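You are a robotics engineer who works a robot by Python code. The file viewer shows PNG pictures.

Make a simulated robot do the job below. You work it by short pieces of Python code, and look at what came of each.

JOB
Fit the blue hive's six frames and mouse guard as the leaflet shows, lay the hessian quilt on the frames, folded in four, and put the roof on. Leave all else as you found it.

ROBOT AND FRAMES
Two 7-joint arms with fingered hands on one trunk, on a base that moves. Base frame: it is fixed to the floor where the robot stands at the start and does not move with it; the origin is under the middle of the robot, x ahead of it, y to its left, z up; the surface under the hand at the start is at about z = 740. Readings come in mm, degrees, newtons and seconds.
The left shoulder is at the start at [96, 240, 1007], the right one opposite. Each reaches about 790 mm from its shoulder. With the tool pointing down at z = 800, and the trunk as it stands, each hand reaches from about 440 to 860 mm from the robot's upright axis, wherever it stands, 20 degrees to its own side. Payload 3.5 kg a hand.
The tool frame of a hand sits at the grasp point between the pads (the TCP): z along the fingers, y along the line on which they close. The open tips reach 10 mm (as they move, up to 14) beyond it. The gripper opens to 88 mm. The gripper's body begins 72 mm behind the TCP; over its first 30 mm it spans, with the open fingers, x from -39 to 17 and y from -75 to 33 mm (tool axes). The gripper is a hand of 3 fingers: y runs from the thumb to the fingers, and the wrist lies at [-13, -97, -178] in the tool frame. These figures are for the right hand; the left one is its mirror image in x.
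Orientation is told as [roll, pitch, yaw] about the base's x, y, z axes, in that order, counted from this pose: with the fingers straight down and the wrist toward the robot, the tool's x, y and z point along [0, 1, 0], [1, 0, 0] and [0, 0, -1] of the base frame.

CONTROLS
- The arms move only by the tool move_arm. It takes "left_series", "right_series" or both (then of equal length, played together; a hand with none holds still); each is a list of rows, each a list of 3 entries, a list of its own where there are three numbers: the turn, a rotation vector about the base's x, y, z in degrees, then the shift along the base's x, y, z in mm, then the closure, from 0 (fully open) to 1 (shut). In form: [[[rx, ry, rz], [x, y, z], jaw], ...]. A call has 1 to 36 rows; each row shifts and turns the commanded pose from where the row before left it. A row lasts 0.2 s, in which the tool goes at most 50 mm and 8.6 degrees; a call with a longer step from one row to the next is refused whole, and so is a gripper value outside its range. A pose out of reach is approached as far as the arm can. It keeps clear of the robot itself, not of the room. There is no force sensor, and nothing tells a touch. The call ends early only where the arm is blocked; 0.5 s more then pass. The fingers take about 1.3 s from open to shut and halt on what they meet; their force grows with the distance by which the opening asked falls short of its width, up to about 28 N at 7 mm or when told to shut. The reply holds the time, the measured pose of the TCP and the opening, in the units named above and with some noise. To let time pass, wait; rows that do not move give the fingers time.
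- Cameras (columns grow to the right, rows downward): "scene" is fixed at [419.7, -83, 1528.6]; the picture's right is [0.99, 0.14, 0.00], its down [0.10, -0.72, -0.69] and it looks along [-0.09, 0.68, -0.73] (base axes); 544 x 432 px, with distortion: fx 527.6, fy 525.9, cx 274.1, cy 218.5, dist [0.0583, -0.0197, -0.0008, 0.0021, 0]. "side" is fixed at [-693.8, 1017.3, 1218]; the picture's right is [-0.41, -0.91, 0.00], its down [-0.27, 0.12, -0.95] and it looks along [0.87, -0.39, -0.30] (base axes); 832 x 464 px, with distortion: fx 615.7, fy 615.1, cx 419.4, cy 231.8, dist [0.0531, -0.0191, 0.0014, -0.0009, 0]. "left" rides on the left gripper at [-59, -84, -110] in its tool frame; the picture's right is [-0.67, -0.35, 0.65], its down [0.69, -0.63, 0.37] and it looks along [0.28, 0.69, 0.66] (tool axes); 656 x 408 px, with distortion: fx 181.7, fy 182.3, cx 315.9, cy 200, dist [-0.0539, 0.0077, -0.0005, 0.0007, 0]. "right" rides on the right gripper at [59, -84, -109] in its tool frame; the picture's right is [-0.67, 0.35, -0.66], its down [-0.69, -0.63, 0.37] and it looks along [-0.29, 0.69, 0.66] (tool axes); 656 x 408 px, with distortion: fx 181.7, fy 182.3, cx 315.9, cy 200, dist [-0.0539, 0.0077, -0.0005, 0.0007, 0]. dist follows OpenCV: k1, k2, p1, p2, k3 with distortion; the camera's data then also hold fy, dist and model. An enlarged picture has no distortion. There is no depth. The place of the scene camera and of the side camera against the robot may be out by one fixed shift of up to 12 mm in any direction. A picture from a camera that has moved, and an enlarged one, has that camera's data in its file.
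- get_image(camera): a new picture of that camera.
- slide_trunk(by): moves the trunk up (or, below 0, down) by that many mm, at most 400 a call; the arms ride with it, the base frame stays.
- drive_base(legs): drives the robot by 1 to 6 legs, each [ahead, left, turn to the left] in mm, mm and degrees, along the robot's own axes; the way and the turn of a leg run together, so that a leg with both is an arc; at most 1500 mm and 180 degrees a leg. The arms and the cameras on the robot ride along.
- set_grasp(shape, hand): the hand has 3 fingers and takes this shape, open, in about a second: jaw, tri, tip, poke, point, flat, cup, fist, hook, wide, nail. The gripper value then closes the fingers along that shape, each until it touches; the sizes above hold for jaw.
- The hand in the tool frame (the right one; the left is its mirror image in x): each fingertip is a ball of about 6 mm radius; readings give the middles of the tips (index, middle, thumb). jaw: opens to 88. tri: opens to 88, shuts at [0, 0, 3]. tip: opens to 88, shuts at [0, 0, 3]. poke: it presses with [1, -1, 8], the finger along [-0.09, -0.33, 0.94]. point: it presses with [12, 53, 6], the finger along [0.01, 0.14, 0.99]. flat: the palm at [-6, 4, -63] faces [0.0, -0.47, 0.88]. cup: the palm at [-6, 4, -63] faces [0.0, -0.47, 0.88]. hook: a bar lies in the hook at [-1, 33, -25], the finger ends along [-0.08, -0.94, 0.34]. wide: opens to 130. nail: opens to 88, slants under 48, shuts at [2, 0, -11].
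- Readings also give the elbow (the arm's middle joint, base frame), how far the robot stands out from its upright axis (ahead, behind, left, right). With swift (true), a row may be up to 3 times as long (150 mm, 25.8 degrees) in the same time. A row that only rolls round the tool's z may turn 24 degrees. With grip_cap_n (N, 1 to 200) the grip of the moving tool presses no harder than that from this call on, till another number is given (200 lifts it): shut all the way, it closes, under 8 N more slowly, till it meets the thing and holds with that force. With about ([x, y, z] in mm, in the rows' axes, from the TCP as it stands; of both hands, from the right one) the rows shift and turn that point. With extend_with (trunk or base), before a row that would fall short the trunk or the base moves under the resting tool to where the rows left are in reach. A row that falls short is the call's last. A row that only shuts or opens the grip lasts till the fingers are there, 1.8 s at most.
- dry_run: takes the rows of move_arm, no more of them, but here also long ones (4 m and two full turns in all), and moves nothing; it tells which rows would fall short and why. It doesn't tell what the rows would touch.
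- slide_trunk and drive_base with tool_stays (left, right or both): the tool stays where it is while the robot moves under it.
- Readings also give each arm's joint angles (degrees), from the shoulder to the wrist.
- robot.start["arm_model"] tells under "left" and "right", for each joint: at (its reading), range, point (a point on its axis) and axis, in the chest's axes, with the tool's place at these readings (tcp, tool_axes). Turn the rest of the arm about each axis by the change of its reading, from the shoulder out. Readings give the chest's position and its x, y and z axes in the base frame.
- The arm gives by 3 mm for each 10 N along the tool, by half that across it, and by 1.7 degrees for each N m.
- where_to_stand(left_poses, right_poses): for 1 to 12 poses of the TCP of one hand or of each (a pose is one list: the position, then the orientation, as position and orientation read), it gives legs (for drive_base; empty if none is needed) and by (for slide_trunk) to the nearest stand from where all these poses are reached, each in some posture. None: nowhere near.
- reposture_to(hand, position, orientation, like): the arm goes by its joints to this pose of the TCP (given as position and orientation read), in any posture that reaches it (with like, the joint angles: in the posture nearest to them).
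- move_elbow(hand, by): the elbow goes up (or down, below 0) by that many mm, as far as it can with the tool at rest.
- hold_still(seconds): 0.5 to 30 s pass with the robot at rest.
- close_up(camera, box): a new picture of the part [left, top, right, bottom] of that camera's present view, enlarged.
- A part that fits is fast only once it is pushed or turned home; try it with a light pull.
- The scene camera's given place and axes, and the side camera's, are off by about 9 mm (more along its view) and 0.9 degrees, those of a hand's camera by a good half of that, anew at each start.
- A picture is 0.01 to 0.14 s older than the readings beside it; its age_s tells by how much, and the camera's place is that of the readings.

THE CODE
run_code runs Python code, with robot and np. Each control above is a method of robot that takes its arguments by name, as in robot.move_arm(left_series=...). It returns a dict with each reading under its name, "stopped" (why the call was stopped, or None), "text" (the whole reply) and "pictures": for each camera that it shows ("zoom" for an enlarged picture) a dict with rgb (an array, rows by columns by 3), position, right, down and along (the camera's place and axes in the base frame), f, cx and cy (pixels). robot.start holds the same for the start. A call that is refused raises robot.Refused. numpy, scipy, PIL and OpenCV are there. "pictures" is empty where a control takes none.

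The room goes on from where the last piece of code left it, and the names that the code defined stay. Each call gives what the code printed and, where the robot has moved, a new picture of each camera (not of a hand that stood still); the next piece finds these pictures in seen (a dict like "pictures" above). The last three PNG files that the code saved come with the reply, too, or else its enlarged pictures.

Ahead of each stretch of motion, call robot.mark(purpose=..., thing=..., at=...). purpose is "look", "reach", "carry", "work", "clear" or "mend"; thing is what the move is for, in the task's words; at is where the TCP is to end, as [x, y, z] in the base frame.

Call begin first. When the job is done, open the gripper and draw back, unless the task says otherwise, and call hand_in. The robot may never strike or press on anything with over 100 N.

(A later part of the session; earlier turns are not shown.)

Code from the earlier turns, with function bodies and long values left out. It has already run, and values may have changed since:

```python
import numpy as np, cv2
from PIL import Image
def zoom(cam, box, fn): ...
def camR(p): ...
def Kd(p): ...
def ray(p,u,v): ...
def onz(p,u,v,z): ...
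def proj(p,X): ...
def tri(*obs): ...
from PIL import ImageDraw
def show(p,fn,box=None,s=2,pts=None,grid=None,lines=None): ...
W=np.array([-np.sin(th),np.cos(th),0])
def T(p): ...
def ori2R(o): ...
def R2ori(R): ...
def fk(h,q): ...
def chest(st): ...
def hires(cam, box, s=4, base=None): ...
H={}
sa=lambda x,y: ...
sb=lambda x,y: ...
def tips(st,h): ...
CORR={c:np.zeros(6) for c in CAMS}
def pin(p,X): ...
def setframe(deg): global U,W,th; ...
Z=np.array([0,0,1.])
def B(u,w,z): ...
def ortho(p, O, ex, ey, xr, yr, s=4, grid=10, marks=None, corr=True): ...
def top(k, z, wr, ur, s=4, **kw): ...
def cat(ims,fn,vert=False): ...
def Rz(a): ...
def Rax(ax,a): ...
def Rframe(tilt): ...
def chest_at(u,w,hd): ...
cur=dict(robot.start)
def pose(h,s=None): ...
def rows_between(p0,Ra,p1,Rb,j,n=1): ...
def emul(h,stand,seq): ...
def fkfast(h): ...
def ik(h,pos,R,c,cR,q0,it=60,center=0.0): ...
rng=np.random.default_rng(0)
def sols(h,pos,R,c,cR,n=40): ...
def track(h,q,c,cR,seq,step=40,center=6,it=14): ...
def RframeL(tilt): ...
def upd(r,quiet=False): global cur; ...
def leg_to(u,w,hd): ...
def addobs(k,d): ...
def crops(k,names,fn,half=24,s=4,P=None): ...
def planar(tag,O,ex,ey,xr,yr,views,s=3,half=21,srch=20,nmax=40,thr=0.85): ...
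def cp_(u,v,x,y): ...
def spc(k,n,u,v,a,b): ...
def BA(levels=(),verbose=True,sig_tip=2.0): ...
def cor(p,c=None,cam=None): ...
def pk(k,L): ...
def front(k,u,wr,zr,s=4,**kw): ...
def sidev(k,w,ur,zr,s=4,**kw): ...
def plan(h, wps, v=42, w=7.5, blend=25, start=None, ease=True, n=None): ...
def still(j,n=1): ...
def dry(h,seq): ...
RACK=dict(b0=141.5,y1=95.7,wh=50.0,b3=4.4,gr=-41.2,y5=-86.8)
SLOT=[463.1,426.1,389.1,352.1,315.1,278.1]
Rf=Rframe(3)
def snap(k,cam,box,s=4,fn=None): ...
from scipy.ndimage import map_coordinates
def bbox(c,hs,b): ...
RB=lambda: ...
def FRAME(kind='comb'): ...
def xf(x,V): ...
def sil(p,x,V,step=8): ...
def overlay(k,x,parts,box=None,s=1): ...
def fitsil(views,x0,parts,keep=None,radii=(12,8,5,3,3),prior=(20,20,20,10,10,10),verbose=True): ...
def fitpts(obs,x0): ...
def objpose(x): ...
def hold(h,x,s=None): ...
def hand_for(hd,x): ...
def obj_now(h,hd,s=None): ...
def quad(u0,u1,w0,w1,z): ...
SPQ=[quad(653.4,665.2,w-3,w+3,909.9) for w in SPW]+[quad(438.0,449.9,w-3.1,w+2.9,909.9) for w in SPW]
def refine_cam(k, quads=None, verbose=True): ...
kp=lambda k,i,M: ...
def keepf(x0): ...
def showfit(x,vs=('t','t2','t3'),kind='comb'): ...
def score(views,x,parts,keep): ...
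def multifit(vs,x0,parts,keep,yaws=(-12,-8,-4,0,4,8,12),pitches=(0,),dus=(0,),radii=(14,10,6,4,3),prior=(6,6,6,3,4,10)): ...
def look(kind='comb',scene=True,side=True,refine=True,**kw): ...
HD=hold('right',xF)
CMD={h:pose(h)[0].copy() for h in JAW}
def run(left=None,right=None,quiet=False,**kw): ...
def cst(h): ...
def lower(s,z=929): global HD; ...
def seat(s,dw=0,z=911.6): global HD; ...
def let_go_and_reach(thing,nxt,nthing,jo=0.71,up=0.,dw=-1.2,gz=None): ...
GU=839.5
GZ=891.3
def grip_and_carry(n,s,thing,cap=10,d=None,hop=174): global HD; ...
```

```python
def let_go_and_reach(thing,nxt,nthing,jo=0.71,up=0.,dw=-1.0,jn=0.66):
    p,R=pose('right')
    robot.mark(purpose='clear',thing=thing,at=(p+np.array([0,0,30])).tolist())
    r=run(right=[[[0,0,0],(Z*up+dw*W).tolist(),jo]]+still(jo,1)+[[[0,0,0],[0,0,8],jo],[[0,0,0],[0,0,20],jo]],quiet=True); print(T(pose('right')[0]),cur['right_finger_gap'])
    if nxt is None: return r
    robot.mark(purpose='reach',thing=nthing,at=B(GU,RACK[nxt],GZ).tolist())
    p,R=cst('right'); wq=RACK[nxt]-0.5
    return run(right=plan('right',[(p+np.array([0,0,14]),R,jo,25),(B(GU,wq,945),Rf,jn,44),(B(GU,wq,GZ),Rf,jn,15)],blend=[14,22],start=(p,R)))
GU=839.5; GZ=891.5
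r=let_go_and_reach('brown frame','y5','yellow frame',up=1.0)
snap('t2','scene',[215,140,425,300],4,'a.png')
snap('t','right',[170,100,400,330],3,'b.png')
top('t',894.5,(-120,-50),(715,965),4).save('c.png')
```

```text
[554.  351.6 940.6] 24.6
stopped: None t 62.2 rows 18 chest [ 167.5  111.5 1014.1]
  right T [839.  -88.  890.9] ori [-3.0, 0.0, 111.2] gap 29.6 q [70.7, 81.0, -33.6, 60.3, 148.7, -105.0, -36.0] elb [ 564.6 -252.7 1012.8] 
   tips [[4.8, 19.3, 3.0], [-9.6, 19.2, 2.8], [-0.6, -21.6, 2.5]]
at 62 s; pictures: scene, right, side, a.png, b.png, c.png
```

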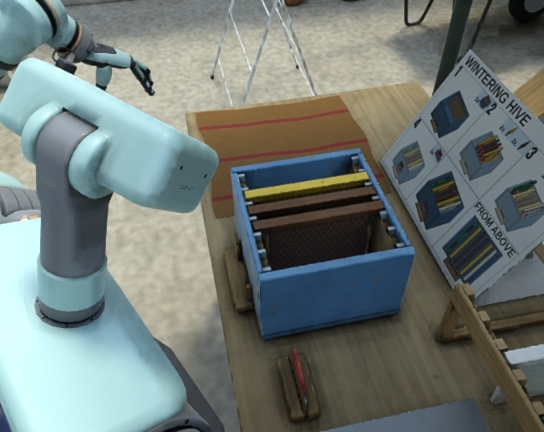

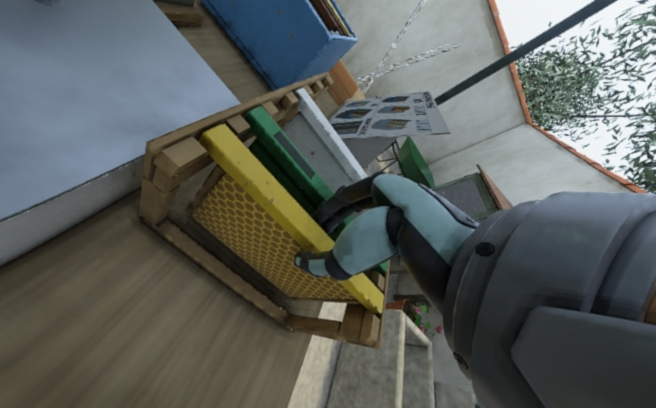

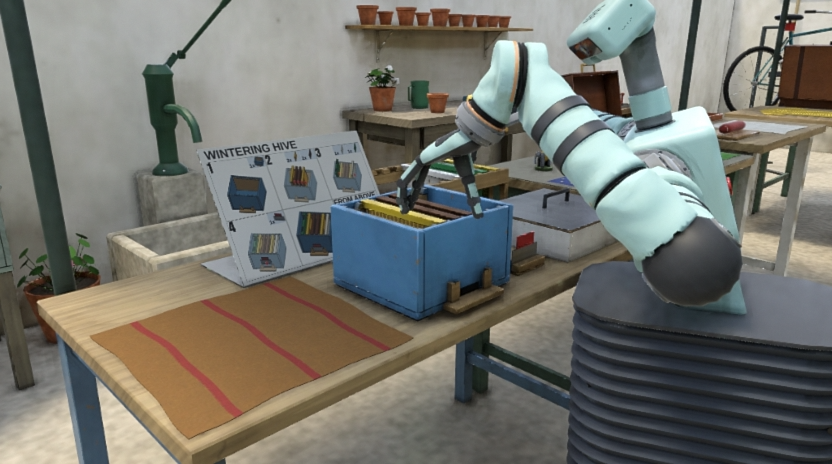

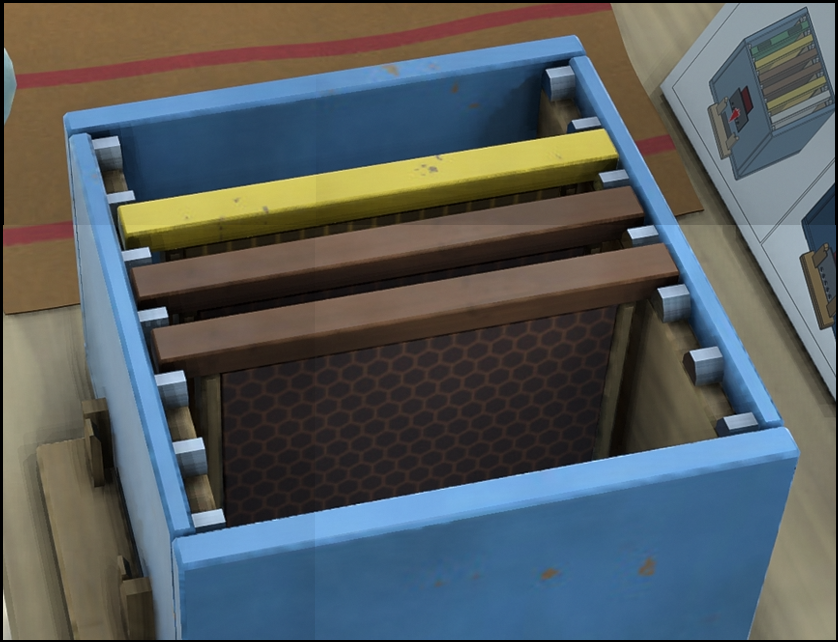

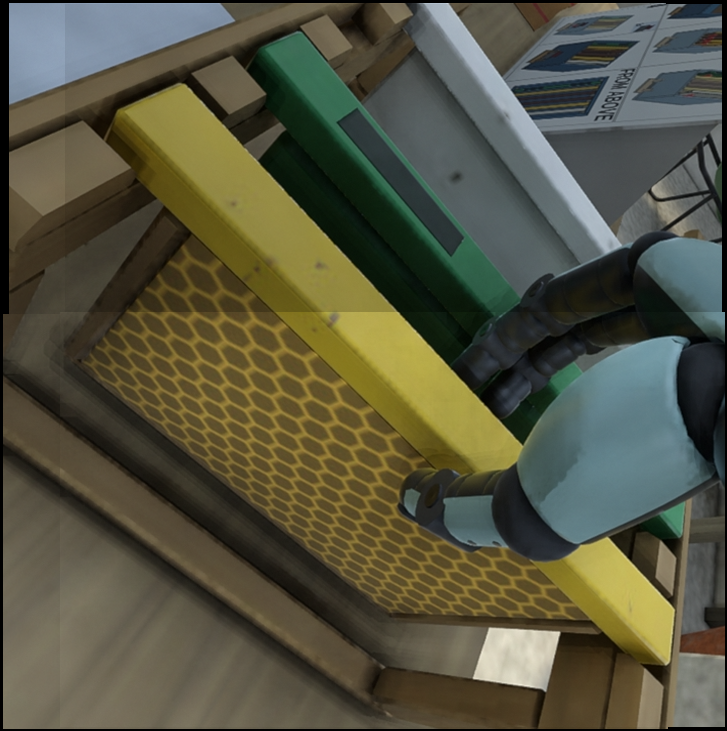

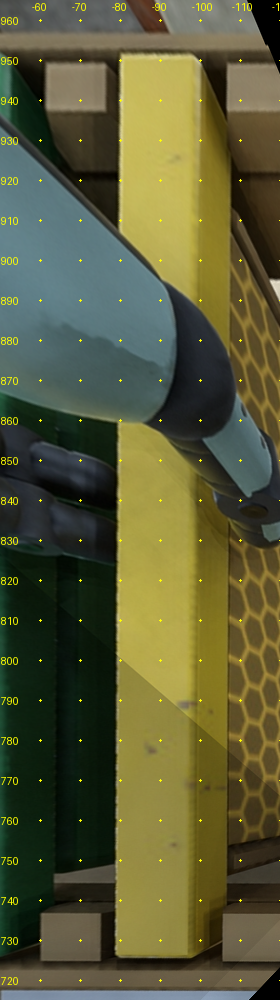

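```python
r=grip_and_carry('y5',4,'yellow frame',d=np.zeros(3))
xF=look()
```

```text
stopped: None t 63.3 rows 1 chest [ 167.9  111.8 1014. ]
  right T [838.4 -87.8 889.4] ori [-3.0, 0.0, 111.2] gap 18.3 q [70.7, 81.0, -33.6, 60.4, 148.7, -104.9, -36.0] elb [ 564.6 -252.7 1012.8] 
   tips [[5.0, 12.9, 2.7], [-8.7, 14.3, 2.9], [0.6, -14.8, 1.7]]
stopped: None t 68.5 rows 20 chest [ 169.   113.  1015.1]
  right T [ 549.5  314.6 1061. ] ori [-2.9, 0.1, 111.1] gap 17.6 q [119.0, 48.4, -54.1, 98.0, 126.2, -92.8, 42.9] elb [ 602.   -44.8 1122.8] 
   tips [[5.0, 12.9, 2.7], [-8.7, 14.3, 2.9], [0.6, -14.8, 1.7]]
cam t spacers 6 [0.28, -0.02, 1.72, -0.09, -0.13, -0.02] med px 0.42
pred [ 550.6  314.5 1065.8   -0.1    0.1   -0.1]
12008 [549.53, 312.76, 1064.0, 0.03, 0.02, -0.32]
9743 [549.34, 315.13, 1064.39, -0.55, -0.09, 1.01]
7431 [550.93, 317.78, 1064.89, -1.25, 0.38, -2.82]
at 69 s; pictures: scene, right, side, a.png, b.png
```

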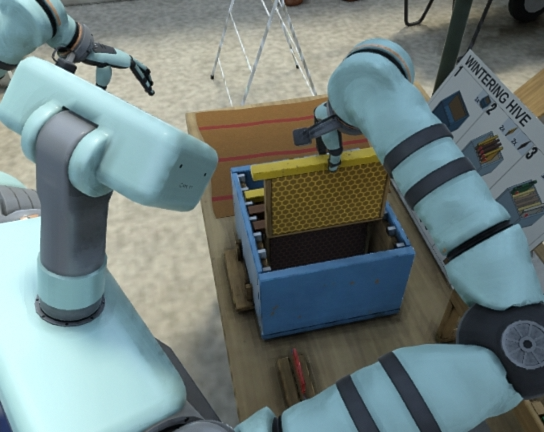

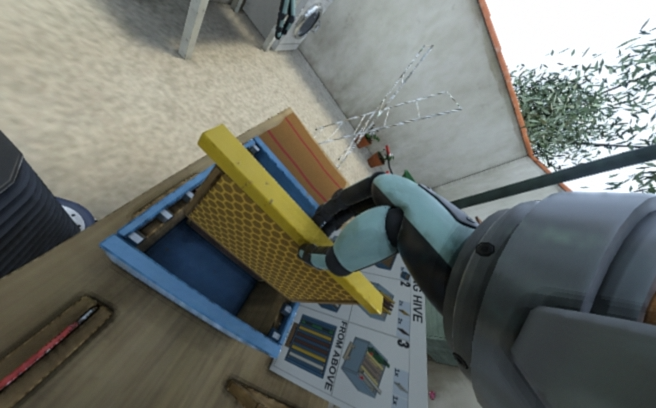

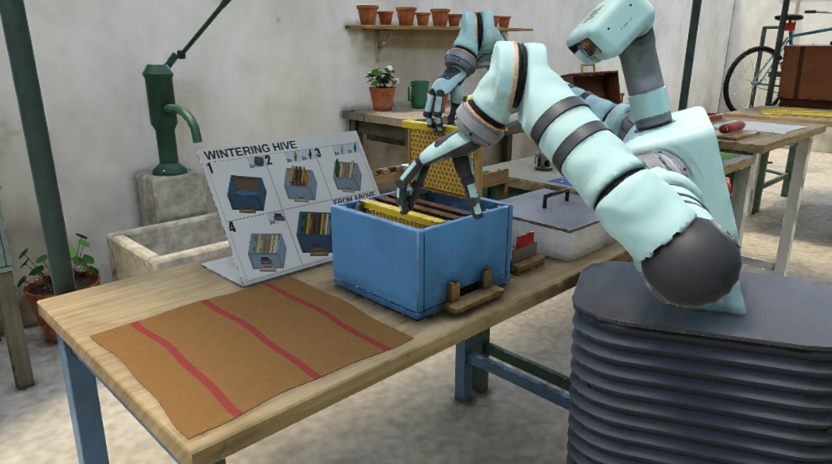

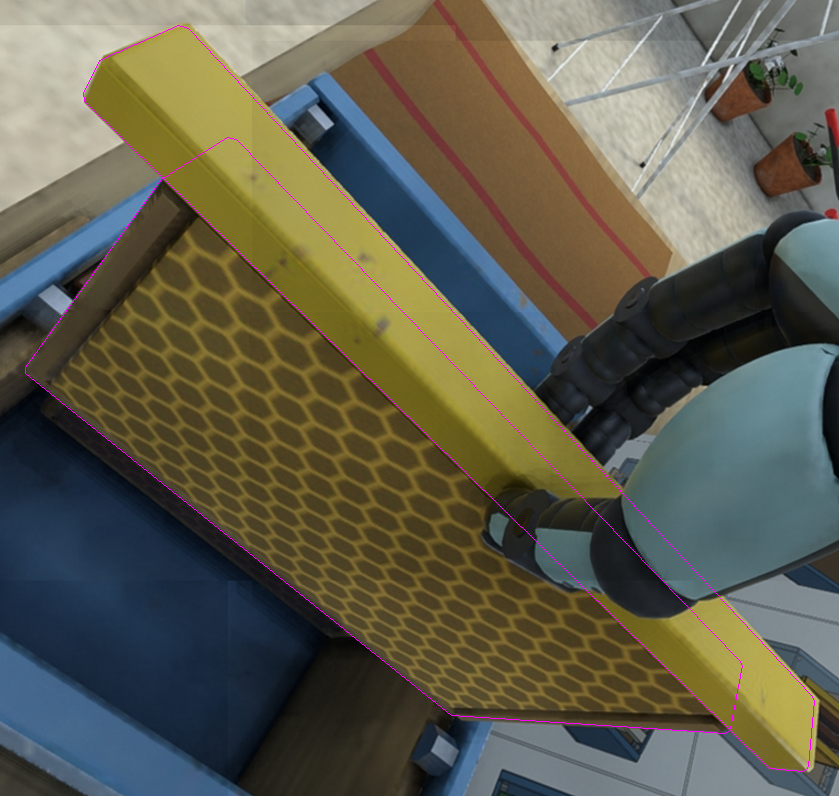

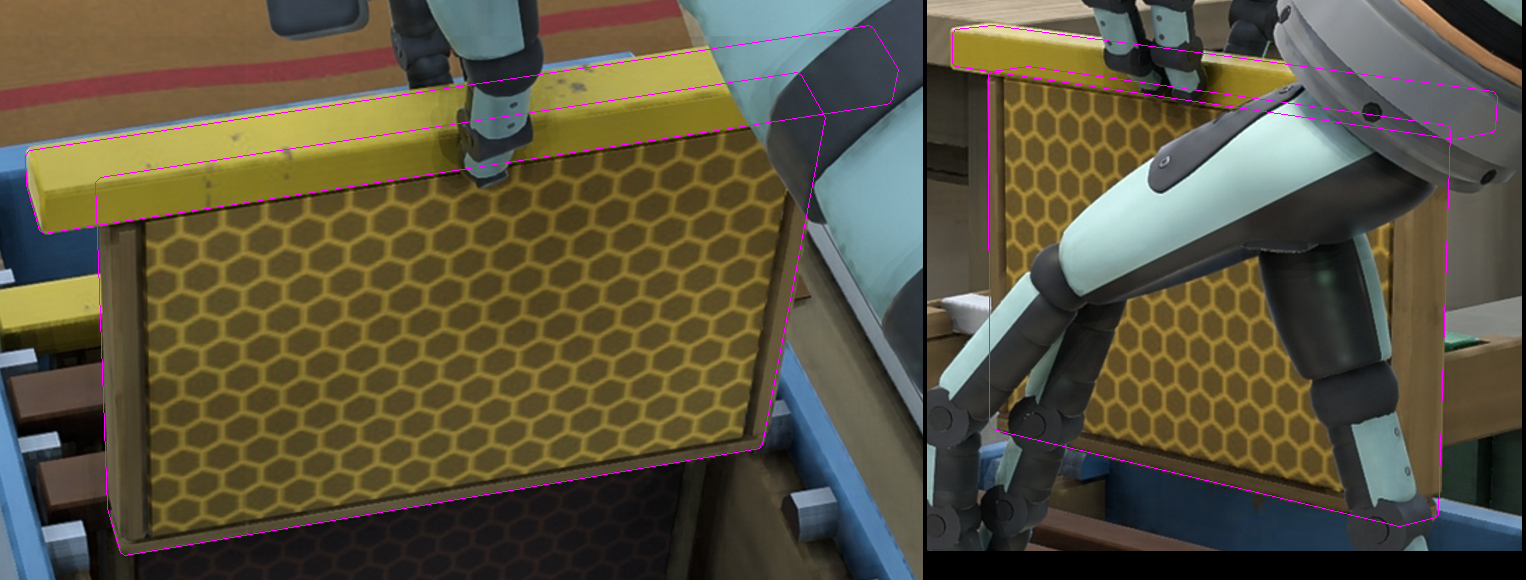

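```python
def lower(s,z=929,dw=0):
    global HD
    HD=hold('right',xF)
    a=hand_for(HD,[551.6,SLOT[s]+dw,1035,0,0,0]); b=hand_for(HD,[551.6,SLOT[s]+dw,z,0,0,0])
    return run(right=plan('right',[(*a,1,18),(*b,1,24)],blend=0))
r=lower(4)
xF=look(yaws=(-4,-2,0,2,4))
```

```text
stopped: None t 70.5 rows 8 chest [ 169.   113.  1015.1]
  right T [554.1 317.7 926.5] ori [-3.1, 0.0, 111.1] gap 17.2 q [102.5, 47.5, -58.0, 109.5, 105.6, -81.3, 42.8] elb [ 621.9  -52.8 1040.1] 
   tips [[5.0, 12.9, 2.7], [-8.0, 13.0, 2.8], [0.6, -14.8, 1.7]]
cam t spacers 8 [0.0, 1.02, -0.69, -0.28, -0.01, -0.31] med px 0.46
pred [554.1 315.9 929.5   0.1  -0.2  -0.3]
6089 [555.61, 311.22, 932.43, 2.8, 1.08, 0.2]
5288 [553.35, 313.74, 930.26, 2.07, -0.75, -1.09]
5282 [553.28, 313.81, 930.18, 2.06, -0.8, -1.14]
at 71 s; pictures: scene, right, side, a.png, b.png
```

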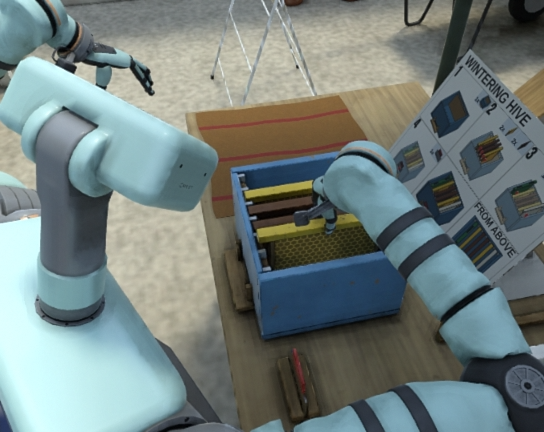

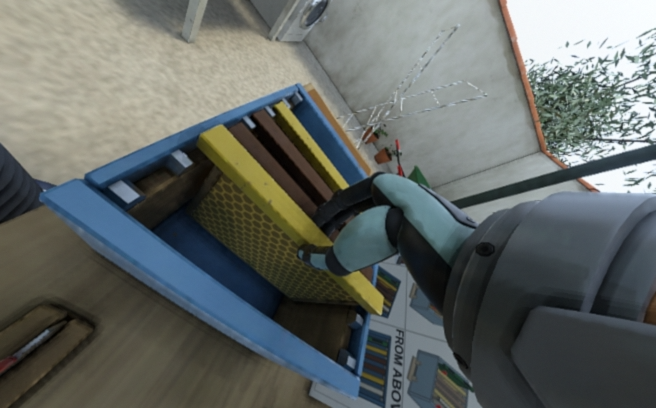

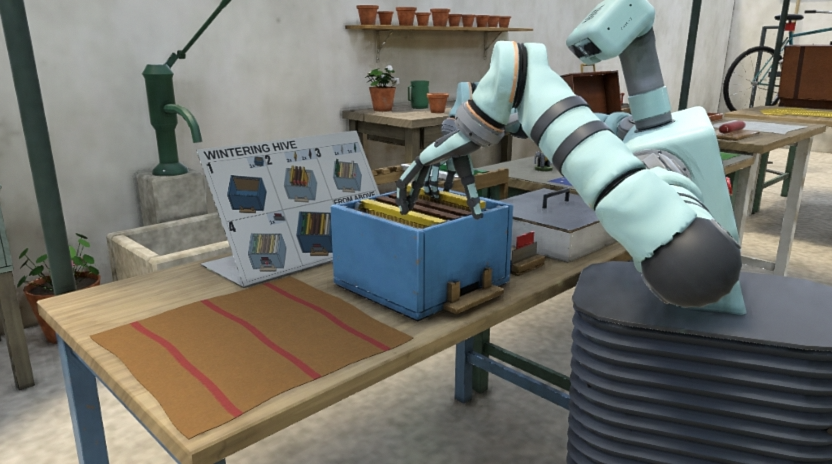

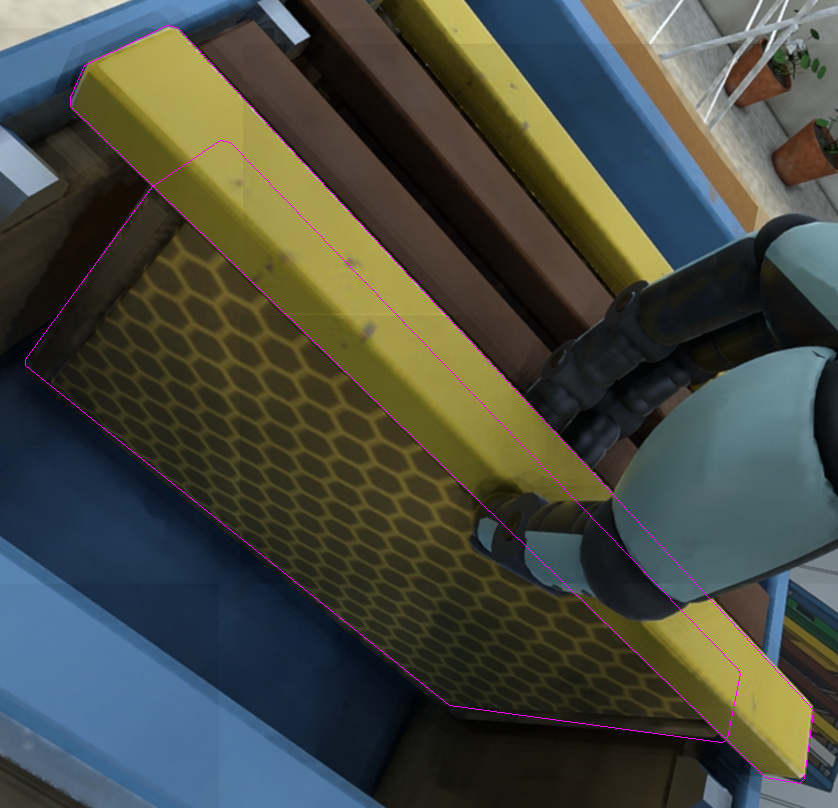

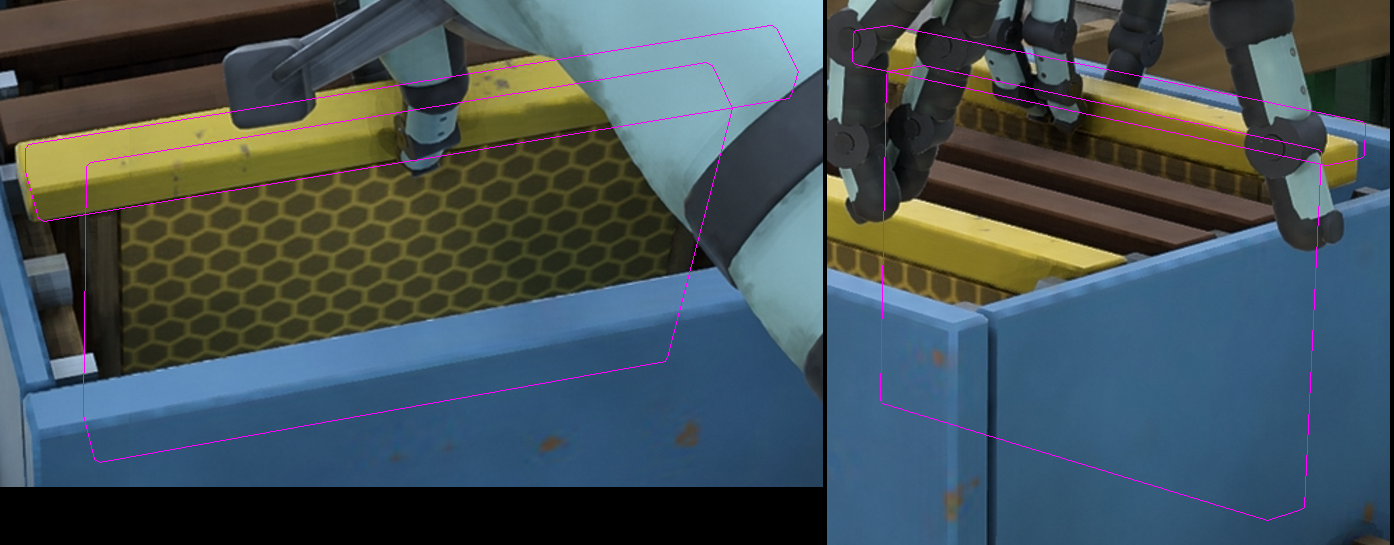

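```python
def refine_cam(k,quads=None,verbose=True,fn=None):
    p0=H[k]; p0['D']=np.zeros(6); Lb=cv2.GaussianBlur(cv2.cvtColor(p0['rgb'],cv2.COLOR_RGB2LAB).astype(np.float32),(0,0),0.8)
    def gather(D,rad):
        p=cor(p0,CORR[p0['cam']]+D); out=[]
        for V in quads or SPQ:
            uvq,dep=pin(p,V@RB().T)
            if dep.min()<20 or uvq.min()<12 or uvq[:,0].max()>Lb.shape[1]-12 or uvq[:,1].max()>Lb.shape[0]-12: continue
            c=uvq.mean(0).astype(int); col=Lb[c[1],c[0]]
            if not(col[0]>85 and -22<col[2]-128<-2 and abs(col[1]-128)<6): continue
            M,Nn,_=sil(p,np.zeros(6),V,step=3); uv,_=pin(p,M@RB().T); ts=np.arange(-rad-1,rad+1.01,.5); q=uv[:,None]+ts[None,:,None]*Nn[:,None]
            pr=np.stack([map_coordinates(Lb[...,c_],[q[...,1],q[...,0]],order=1) for c_ in range(3)],-1); dd=np.linalg.norm(pr-col,axis=2)
            g=dd[:,4:]-dd[:,:-4]; j=g.argmax(1); m=(g.max(1)>8)&(j>0)&(j<g.shape[1]-1)
            if m.mean()<0.35: continue
            out.append((M[m],Nn[m],uv[m]+ts[2:-2][j[m],None]*Nn[m],np.minimum(g.max(1),40)[m]))
        return out
    best=None
    for t in range(14):
        D=np.zeros(6) if t==0 else np.r_[rng.normal(0,.9,3),np.zeros(3)]; sc=0
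        for rad in(6,4,2.5,2):
            o=gather(D,rad)
            if not o: break
            M,Nn,Tt=np.vstack([a[0] for a in o])@RB().T,np.vstack([a[1] for a in o]),np.vstack([a[2] for a in o]); gg=np.concatenate([a[3] for a in o])
            f=lambda d:((pin(cor(p0,CORR[p0['cam']]+d),M)[0]-Tt)*Nn).sum(1)
            for it in range(3):
                e=f(D); J=np.stack([(f(D+np.eye(6)[i]*.01)-e)/.01 for i in range(6)],1); wt=1/(1+(e/max(.7,rad/4))**2)/4; Pn=np.diag(1/np.array([.9,.9,.9,.13,.13,.13])**2)
                D=D-np.linalg.solve(J.T@(J*wt[:,None])+Pn,J.T@(wt*e)+Pn@D)
            e=f(D); sc=(gg*np.exp(-.5*e**2)).sum()
        if o and(best is None or sc>best[0]): best=(sc,D,len(o),np.median(np.abs(e)))
    if best is None: print('no spacers'); return
    p0['D']=best[1]
    if verbose: print('cam',k,'spacers',best[2],np.round(best[1],2).tolist(),'med px',round(float(best[3]),2),int(best[0]))
    if fn:
        im=Image.fromarray(p0['rgb']); d=ImageDraw.Draw(im)
        for V in quads or SPQ:
            uv,dep=pin(cor(p0),V@RB().T)
            if dep.min()>20: d.line([tuple(a) for a in uv]+[tuple(uv[0])],fill=(255,0,255))
        im.save(fn)
refine_cam('t',fn='c.png')
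def keepf(x0):
    zmin=905-x0[2]
    return lambda k,i,M:~((np.abs(M[:,0])<35)&(M[:,2]>-30))&~((k=='t2')&(M[:,0]>45)&(M[:,2]>-100))&((M[:,2]>zmin)|((k=='t')&(M[:,2]<-120)))
x0=obj_now('right',HD)
res=[]
for d in [(0,0,0),(-2,0,0),(-1,1,-1),(-2,-1,-1),(0,0,-1.5)]:
    x=fitsil(['t','t2','t3'],x0+np.r_[d,0,0,0],FRAME(),keepf(x0),radii=(6,4,3,3),prior=(2,2,2,.7,.7,1.5),verbose=False); res.append((score(['t','t2','t3'],x,FRAME(),keepf(x0)),x)); print(int(res[-1][0]),np.round(x,2))
xF=max(res,key=lambda a:a[0])[1]; showfit(xF)
```

```text
cam t spacers 8 [0.31, -1.3, 1.57, -0.11, 0.02, -0.03] med px 0.46 11740
6597 [553.7 314.2 930.8   7.5  -0.5  -0.5]
6372 [553.4 313.3 931.7   9.6  -0.1  -0.3]
6389 [553.6 315.6 929.4   1.6  -0.2  -0.3]
5085 [553.4 316.  929.    0.3  -0.2  -0.4]
5140 [553.4 316.  929.    0.4  -0.3  -0.4]
at 71 s; pictures: c.png, a.png, b.png
```

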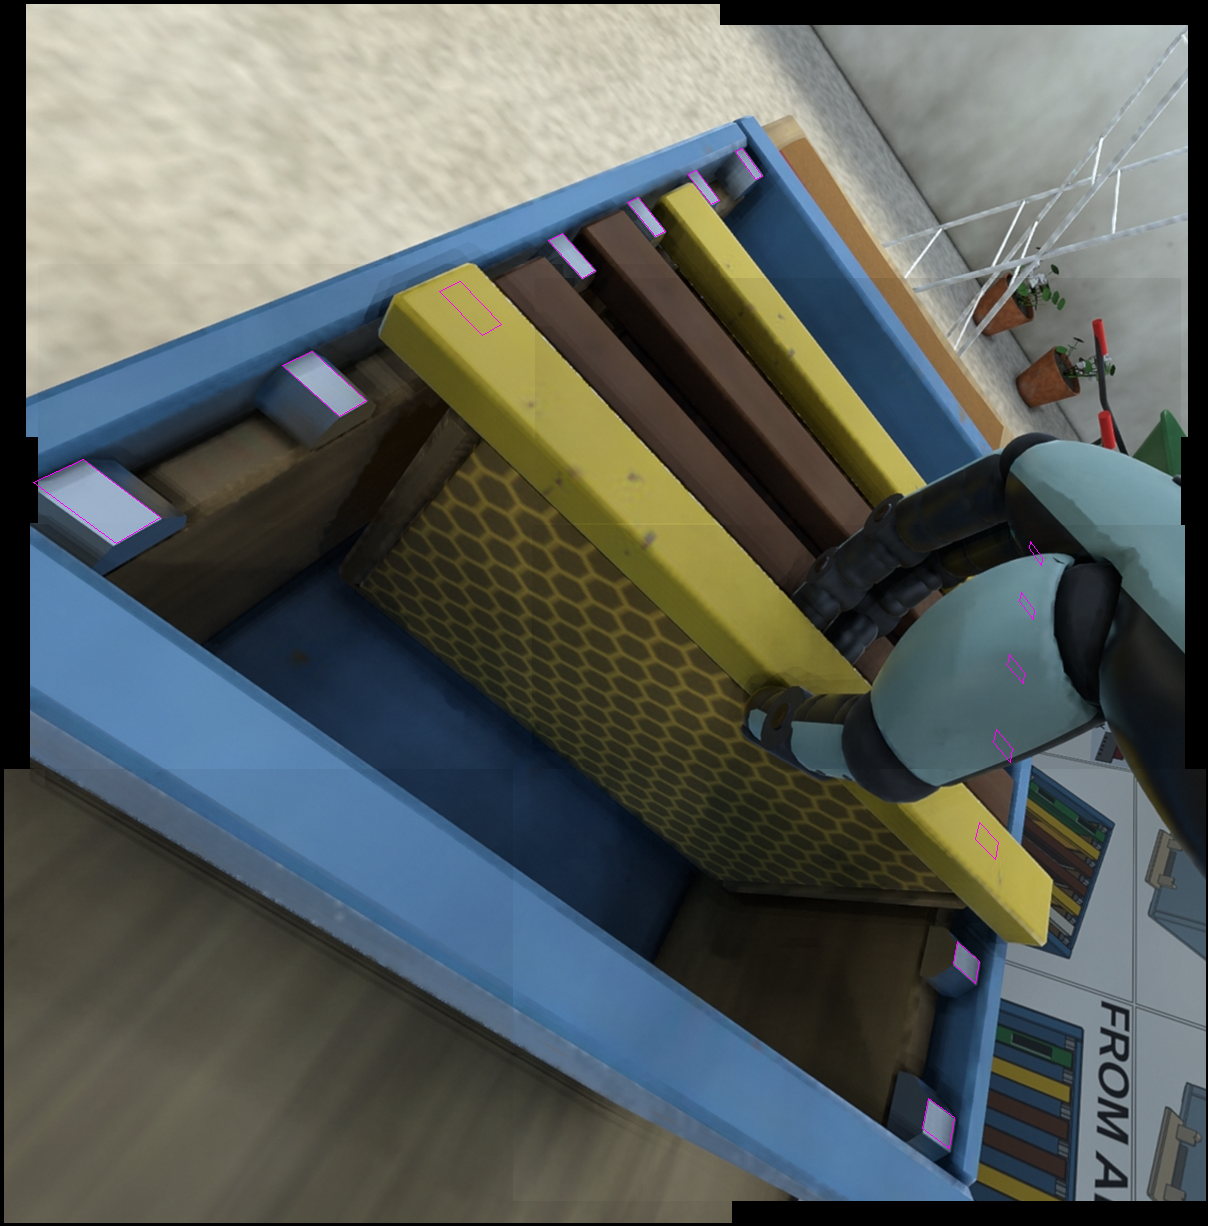

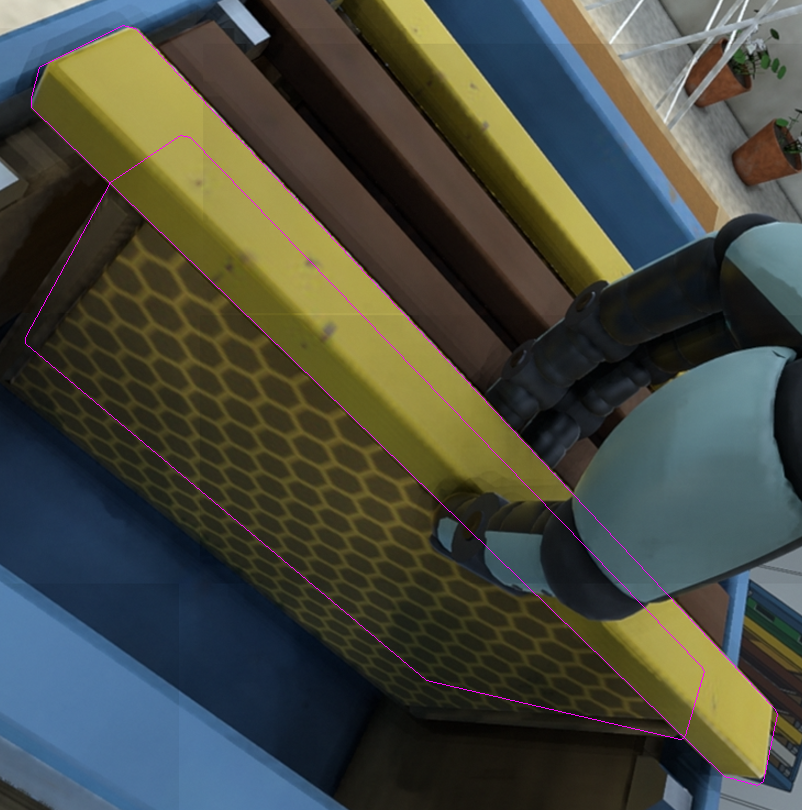

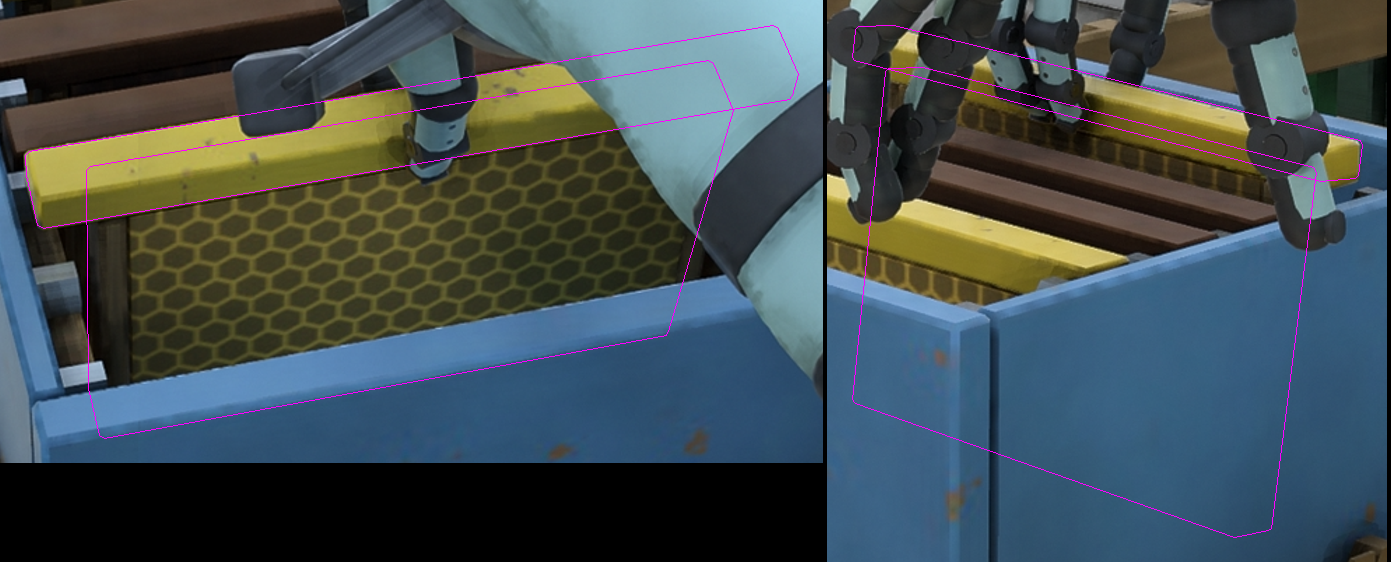

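```python
def FRAME(kind='comb'):
    return [bbox((0,0,-6.75),(112.1,10.1,6.75),1.2), bbox((0,0,-75),(94.3,{'comb':10,'wh':5,'gr':10}[kind],62),1.3)]
def fitsil(views,x0,parts,keep=None,radii=(12,8,5,3,3),prior=(20,20,20,10,10,10),verbose=True,xp=None):
    x=np.array(x0,float); xp=x.copy() if xp is None else xp; P={k:cor(H[k]) for k in views}
    for k in views:
        if '_lab' not in H[k]: H[k]['_lab']=cv2.GaussianBlur(cv2.cvtColor(H[k]['rgb'],cv2.COLOR_RGB2LAB).astype(np.float32),(0,0),0.9)
    LAB={k:H[k]['_lab'] for k in views}; Pn=np.diag(1/np.array(prior,float)**2)
    for rad in radii:
        obs=[]
        for k in views:
            p=P[k]; hulls=[sil(p,x,V) for V in parts]
            for i,(M,Nn,hh) in enumerate(hulls):
                if not len(M): continue
                uv,dep=pin(p,xf(x,M)); ok=np.ones(len(M),bool) if keep is None else keep(k,i,M)
                for j in range(i): ok&=np.array([cv2.pointPolygonTest(hulls[j][2].astype(np.float32),(float(a),float(b)),True)<-4 for a,b in uv])
                ok&=(uv[:,0]>rad+8)&(uv[:,1]>rad+8)&(uv[:,0]<LAB[k].shape[1]-rad-8)&(uv[:,1]<LAB[k].shape[0]-rad-8)
                if not ok.any(): continue
                M,Nn,uv,dep=M[ok],Nn[ok],uv[ok],dep[ok]; ts=np.arange(-rad-1,rad+1.01,.5); Tn=np.c_[-Nn[:,1],Nn[:,0]]; prof=0
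                for o in(-2,0,2):
                    q=uv[:,None]+ts[None,:,None]*Nn[:,None]+o*Tn[:,None]
                    prof=prof+np.stack([map_coordinates(LAB[k][...,c],[q[...,1],q[...,0]],order=1) for c in range(3)],-1)/3
                g=np.linalg.norm((prof[:,4:]-prof[:,:-4])*[0.6,1.3,1.3],axis=2); tt=ts[2:-2]; j=(g*np.exp(-.5*(tt/rad)**2)).argmax(1); gm=g[np.arange(len(j)),j]; m=(gm>3)&(j>0)&(j<len(tt)-1)
                if m.any(): obs.append((k,M[m],Nn[m],uv[m]+tt[j[m],None]*Nn[m],np.clip(gm[m]/15,.3,1)))
        if not obs: break
        f=lambda y:np.concatenate([((pin(P[k],xf(y,M))[0]-t)*Nn).sum(1)*w for k,M,Nn,t,w in obs])
        for it in range(4):
            e=f(x); J=np.stack([(f(x+np.eye(6)[i]*.01)-e)/.01 for i in range(6)],1); wt=1/(1+(e/max(1.0,rad/4))**2)/6
            x=x-np.linalg.solve(J.T@(J*wt[:,None])+Pn,J.T@(wt*e)+Pn@(x-xp))
    if verbose: print('fit',np.round(x,2).tolist(),'n',len(e),'med',round(float(np.median(np.abs(e))),2))
    return x
def multifit(vs,x0,parts,keep,yaws=(-8,-4,0,4,8),nr=6,radii=(12,8,5,3,3),prior=(4,4,4,1,2,5)):
    res=[]
    starts=[x0+np.array([0,0,0,0,0,y]) for y in yaws]+[x0+rng.normal(0,1,6)*[1.5,1.5,1,.5,.8,1] for _ in range(nr)]
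    for i,x in enumerate(starts):
        x=fitsil(vs,x,parts,keep,radii=radii if i<len(yaws) else radii[-3:],prior=prior,verbose=False,xp=x0); res.append((score(vs,x,parts,keep),x))
    res.sort(key=lambda a:-a[0])
    for s,x in res[:3]: print(int(s),np.round(x,2).tolist())
    return res[0][1]
xF=multifit(['t','t2','t3'],x0,FRAME(),keepf(x0),yaws=(-2,0,2)); showfit(xF)
```

```text
7274 [553.68, 316.0, 930.04, 2.04, -0.46, -0.51]
7268 [553.68, 315.99, 930.05, 2.05, -0.47, -0.51]
7254 [553.68, 315.99, 930.04, 2.07, -0.47, -0.51]
at 71 s; pictures: a.png, b.png
```

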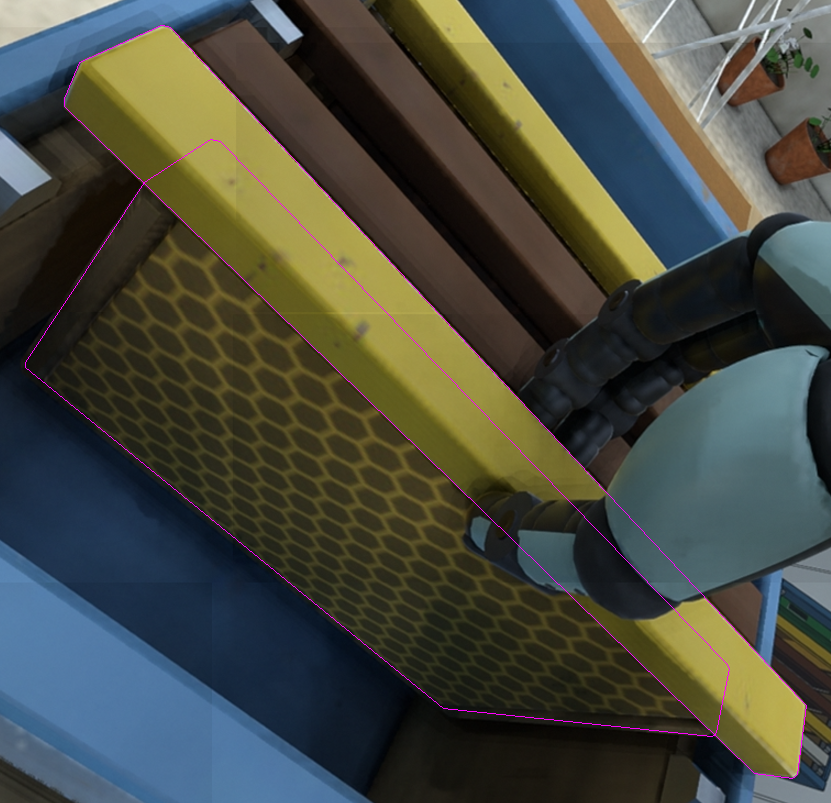

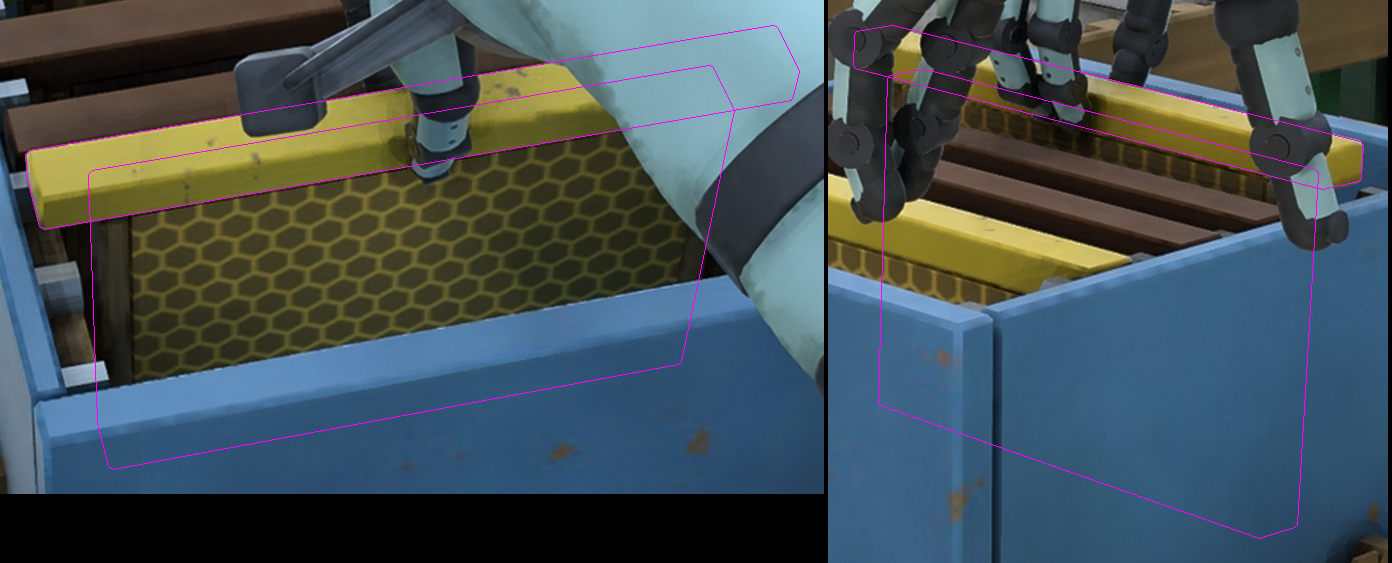

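```python
xF[3]=1.0
r=seat(4,-0.6,z=917.3)
xF=look(yaws=(-2,0,2))
```

```text
stopped: None t 71.5 rows 3 chest [ 168.6  112.7 1015.2]
  right T [551.5 317.  913.9] ori [-2.7, 1.0, 112.1] gap 16.4 q [101.5, 47.0, -58.7, 109.7, 105.1, -81.0, 41.9] elb [ 622.6  -50.9 1033.7] 
   tips [[5.0, 12.9, 2.7], [-8.2, 12.8, 1.5], [0.6, -14.8, 1.7]]
cam t spacers 9 [0.33, 0.22, 0.37, -0.08, -0.14, -0.03] med px 0.49 13376
pred [551.1 315.3 917.5  -0.   -0.1   0.5]
6552 [551.65, 314.75, 917.85, 0.79, -0.82, -0.75]
6551 [551.65, 314.75, 917.85, 0.79, -0.82, -0.76]
6303 [548.87, 314.87, 917.66, 0.79, -0.72, -0.68]
at 71 s; pictures: scene, right, side, a.png, b.png
```

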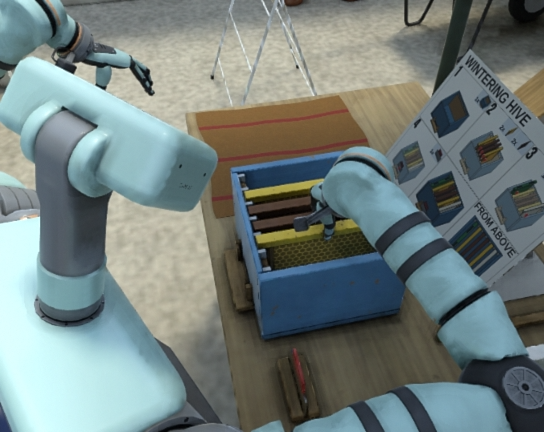

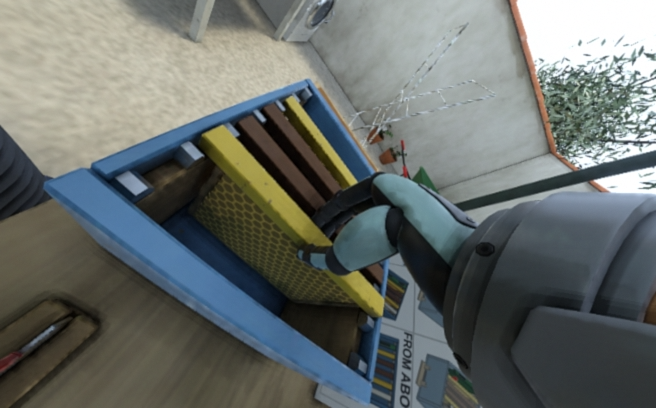

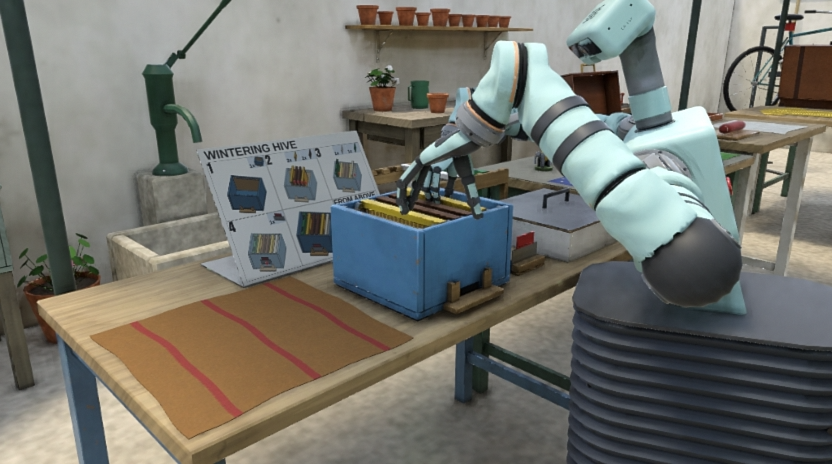

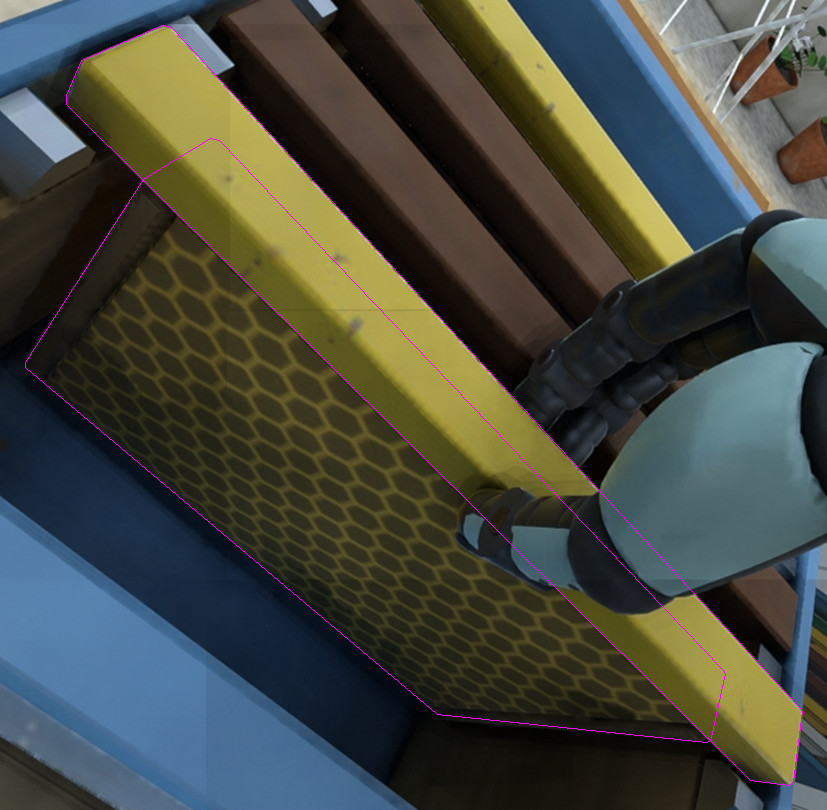

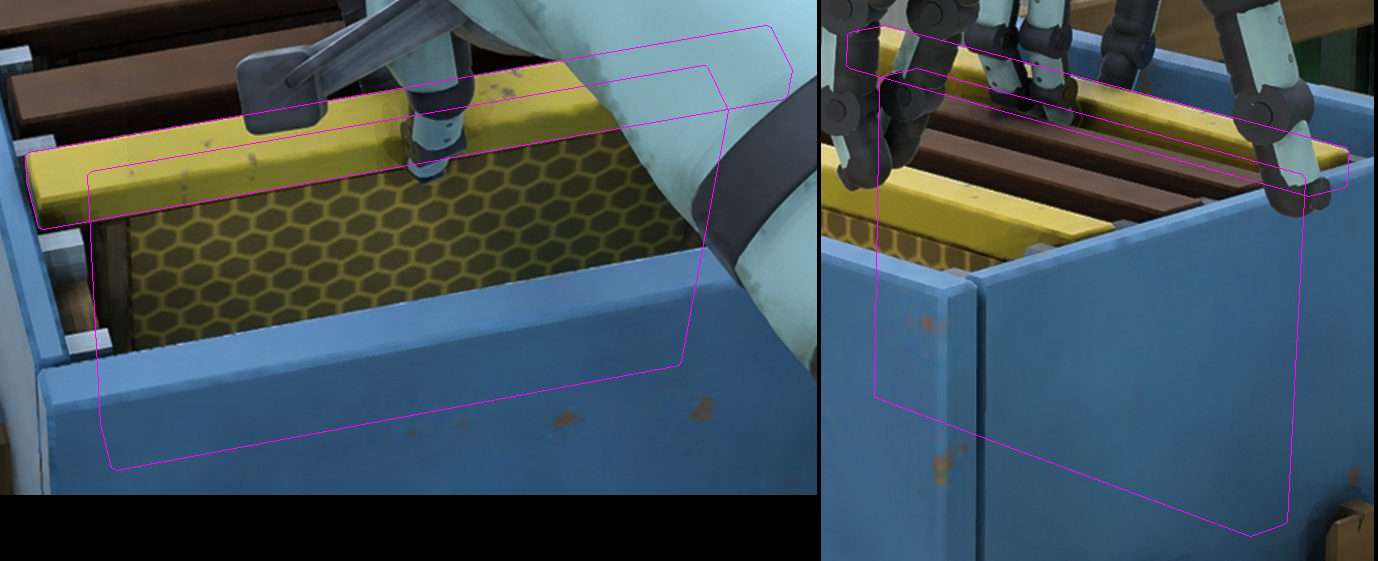

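```python
r=let_go_and_reach('yellow frame','wh','white frame',up=0.5,jn=0.64)
snap('t2','scene',[215,140,425,300],4,'a.png')
snap('t','right',[170,100,400,330],3,'b.png')
```

```text
[551.3 315.  943.8] 25.1
stopped: None t 76.2 rows 15 chest [ 168.5  111.9 1015.1]
  right T [840.2  51.6 889.3] ori [-2.7, -0.3, 110.7] gap 31.3 q [81.2, 69.0, -40.3, 65.1, 136.1, -95.4, -24.6] elb [ 597.7 -188.6 1007.4] 
   tips [[5.6, 22.3, 2.3], [-9.0, 22.2, 3.8], [0.1, -22.5, 1.7]]
at 76 s; pictures: scene, right, side, a.png, b.png
```

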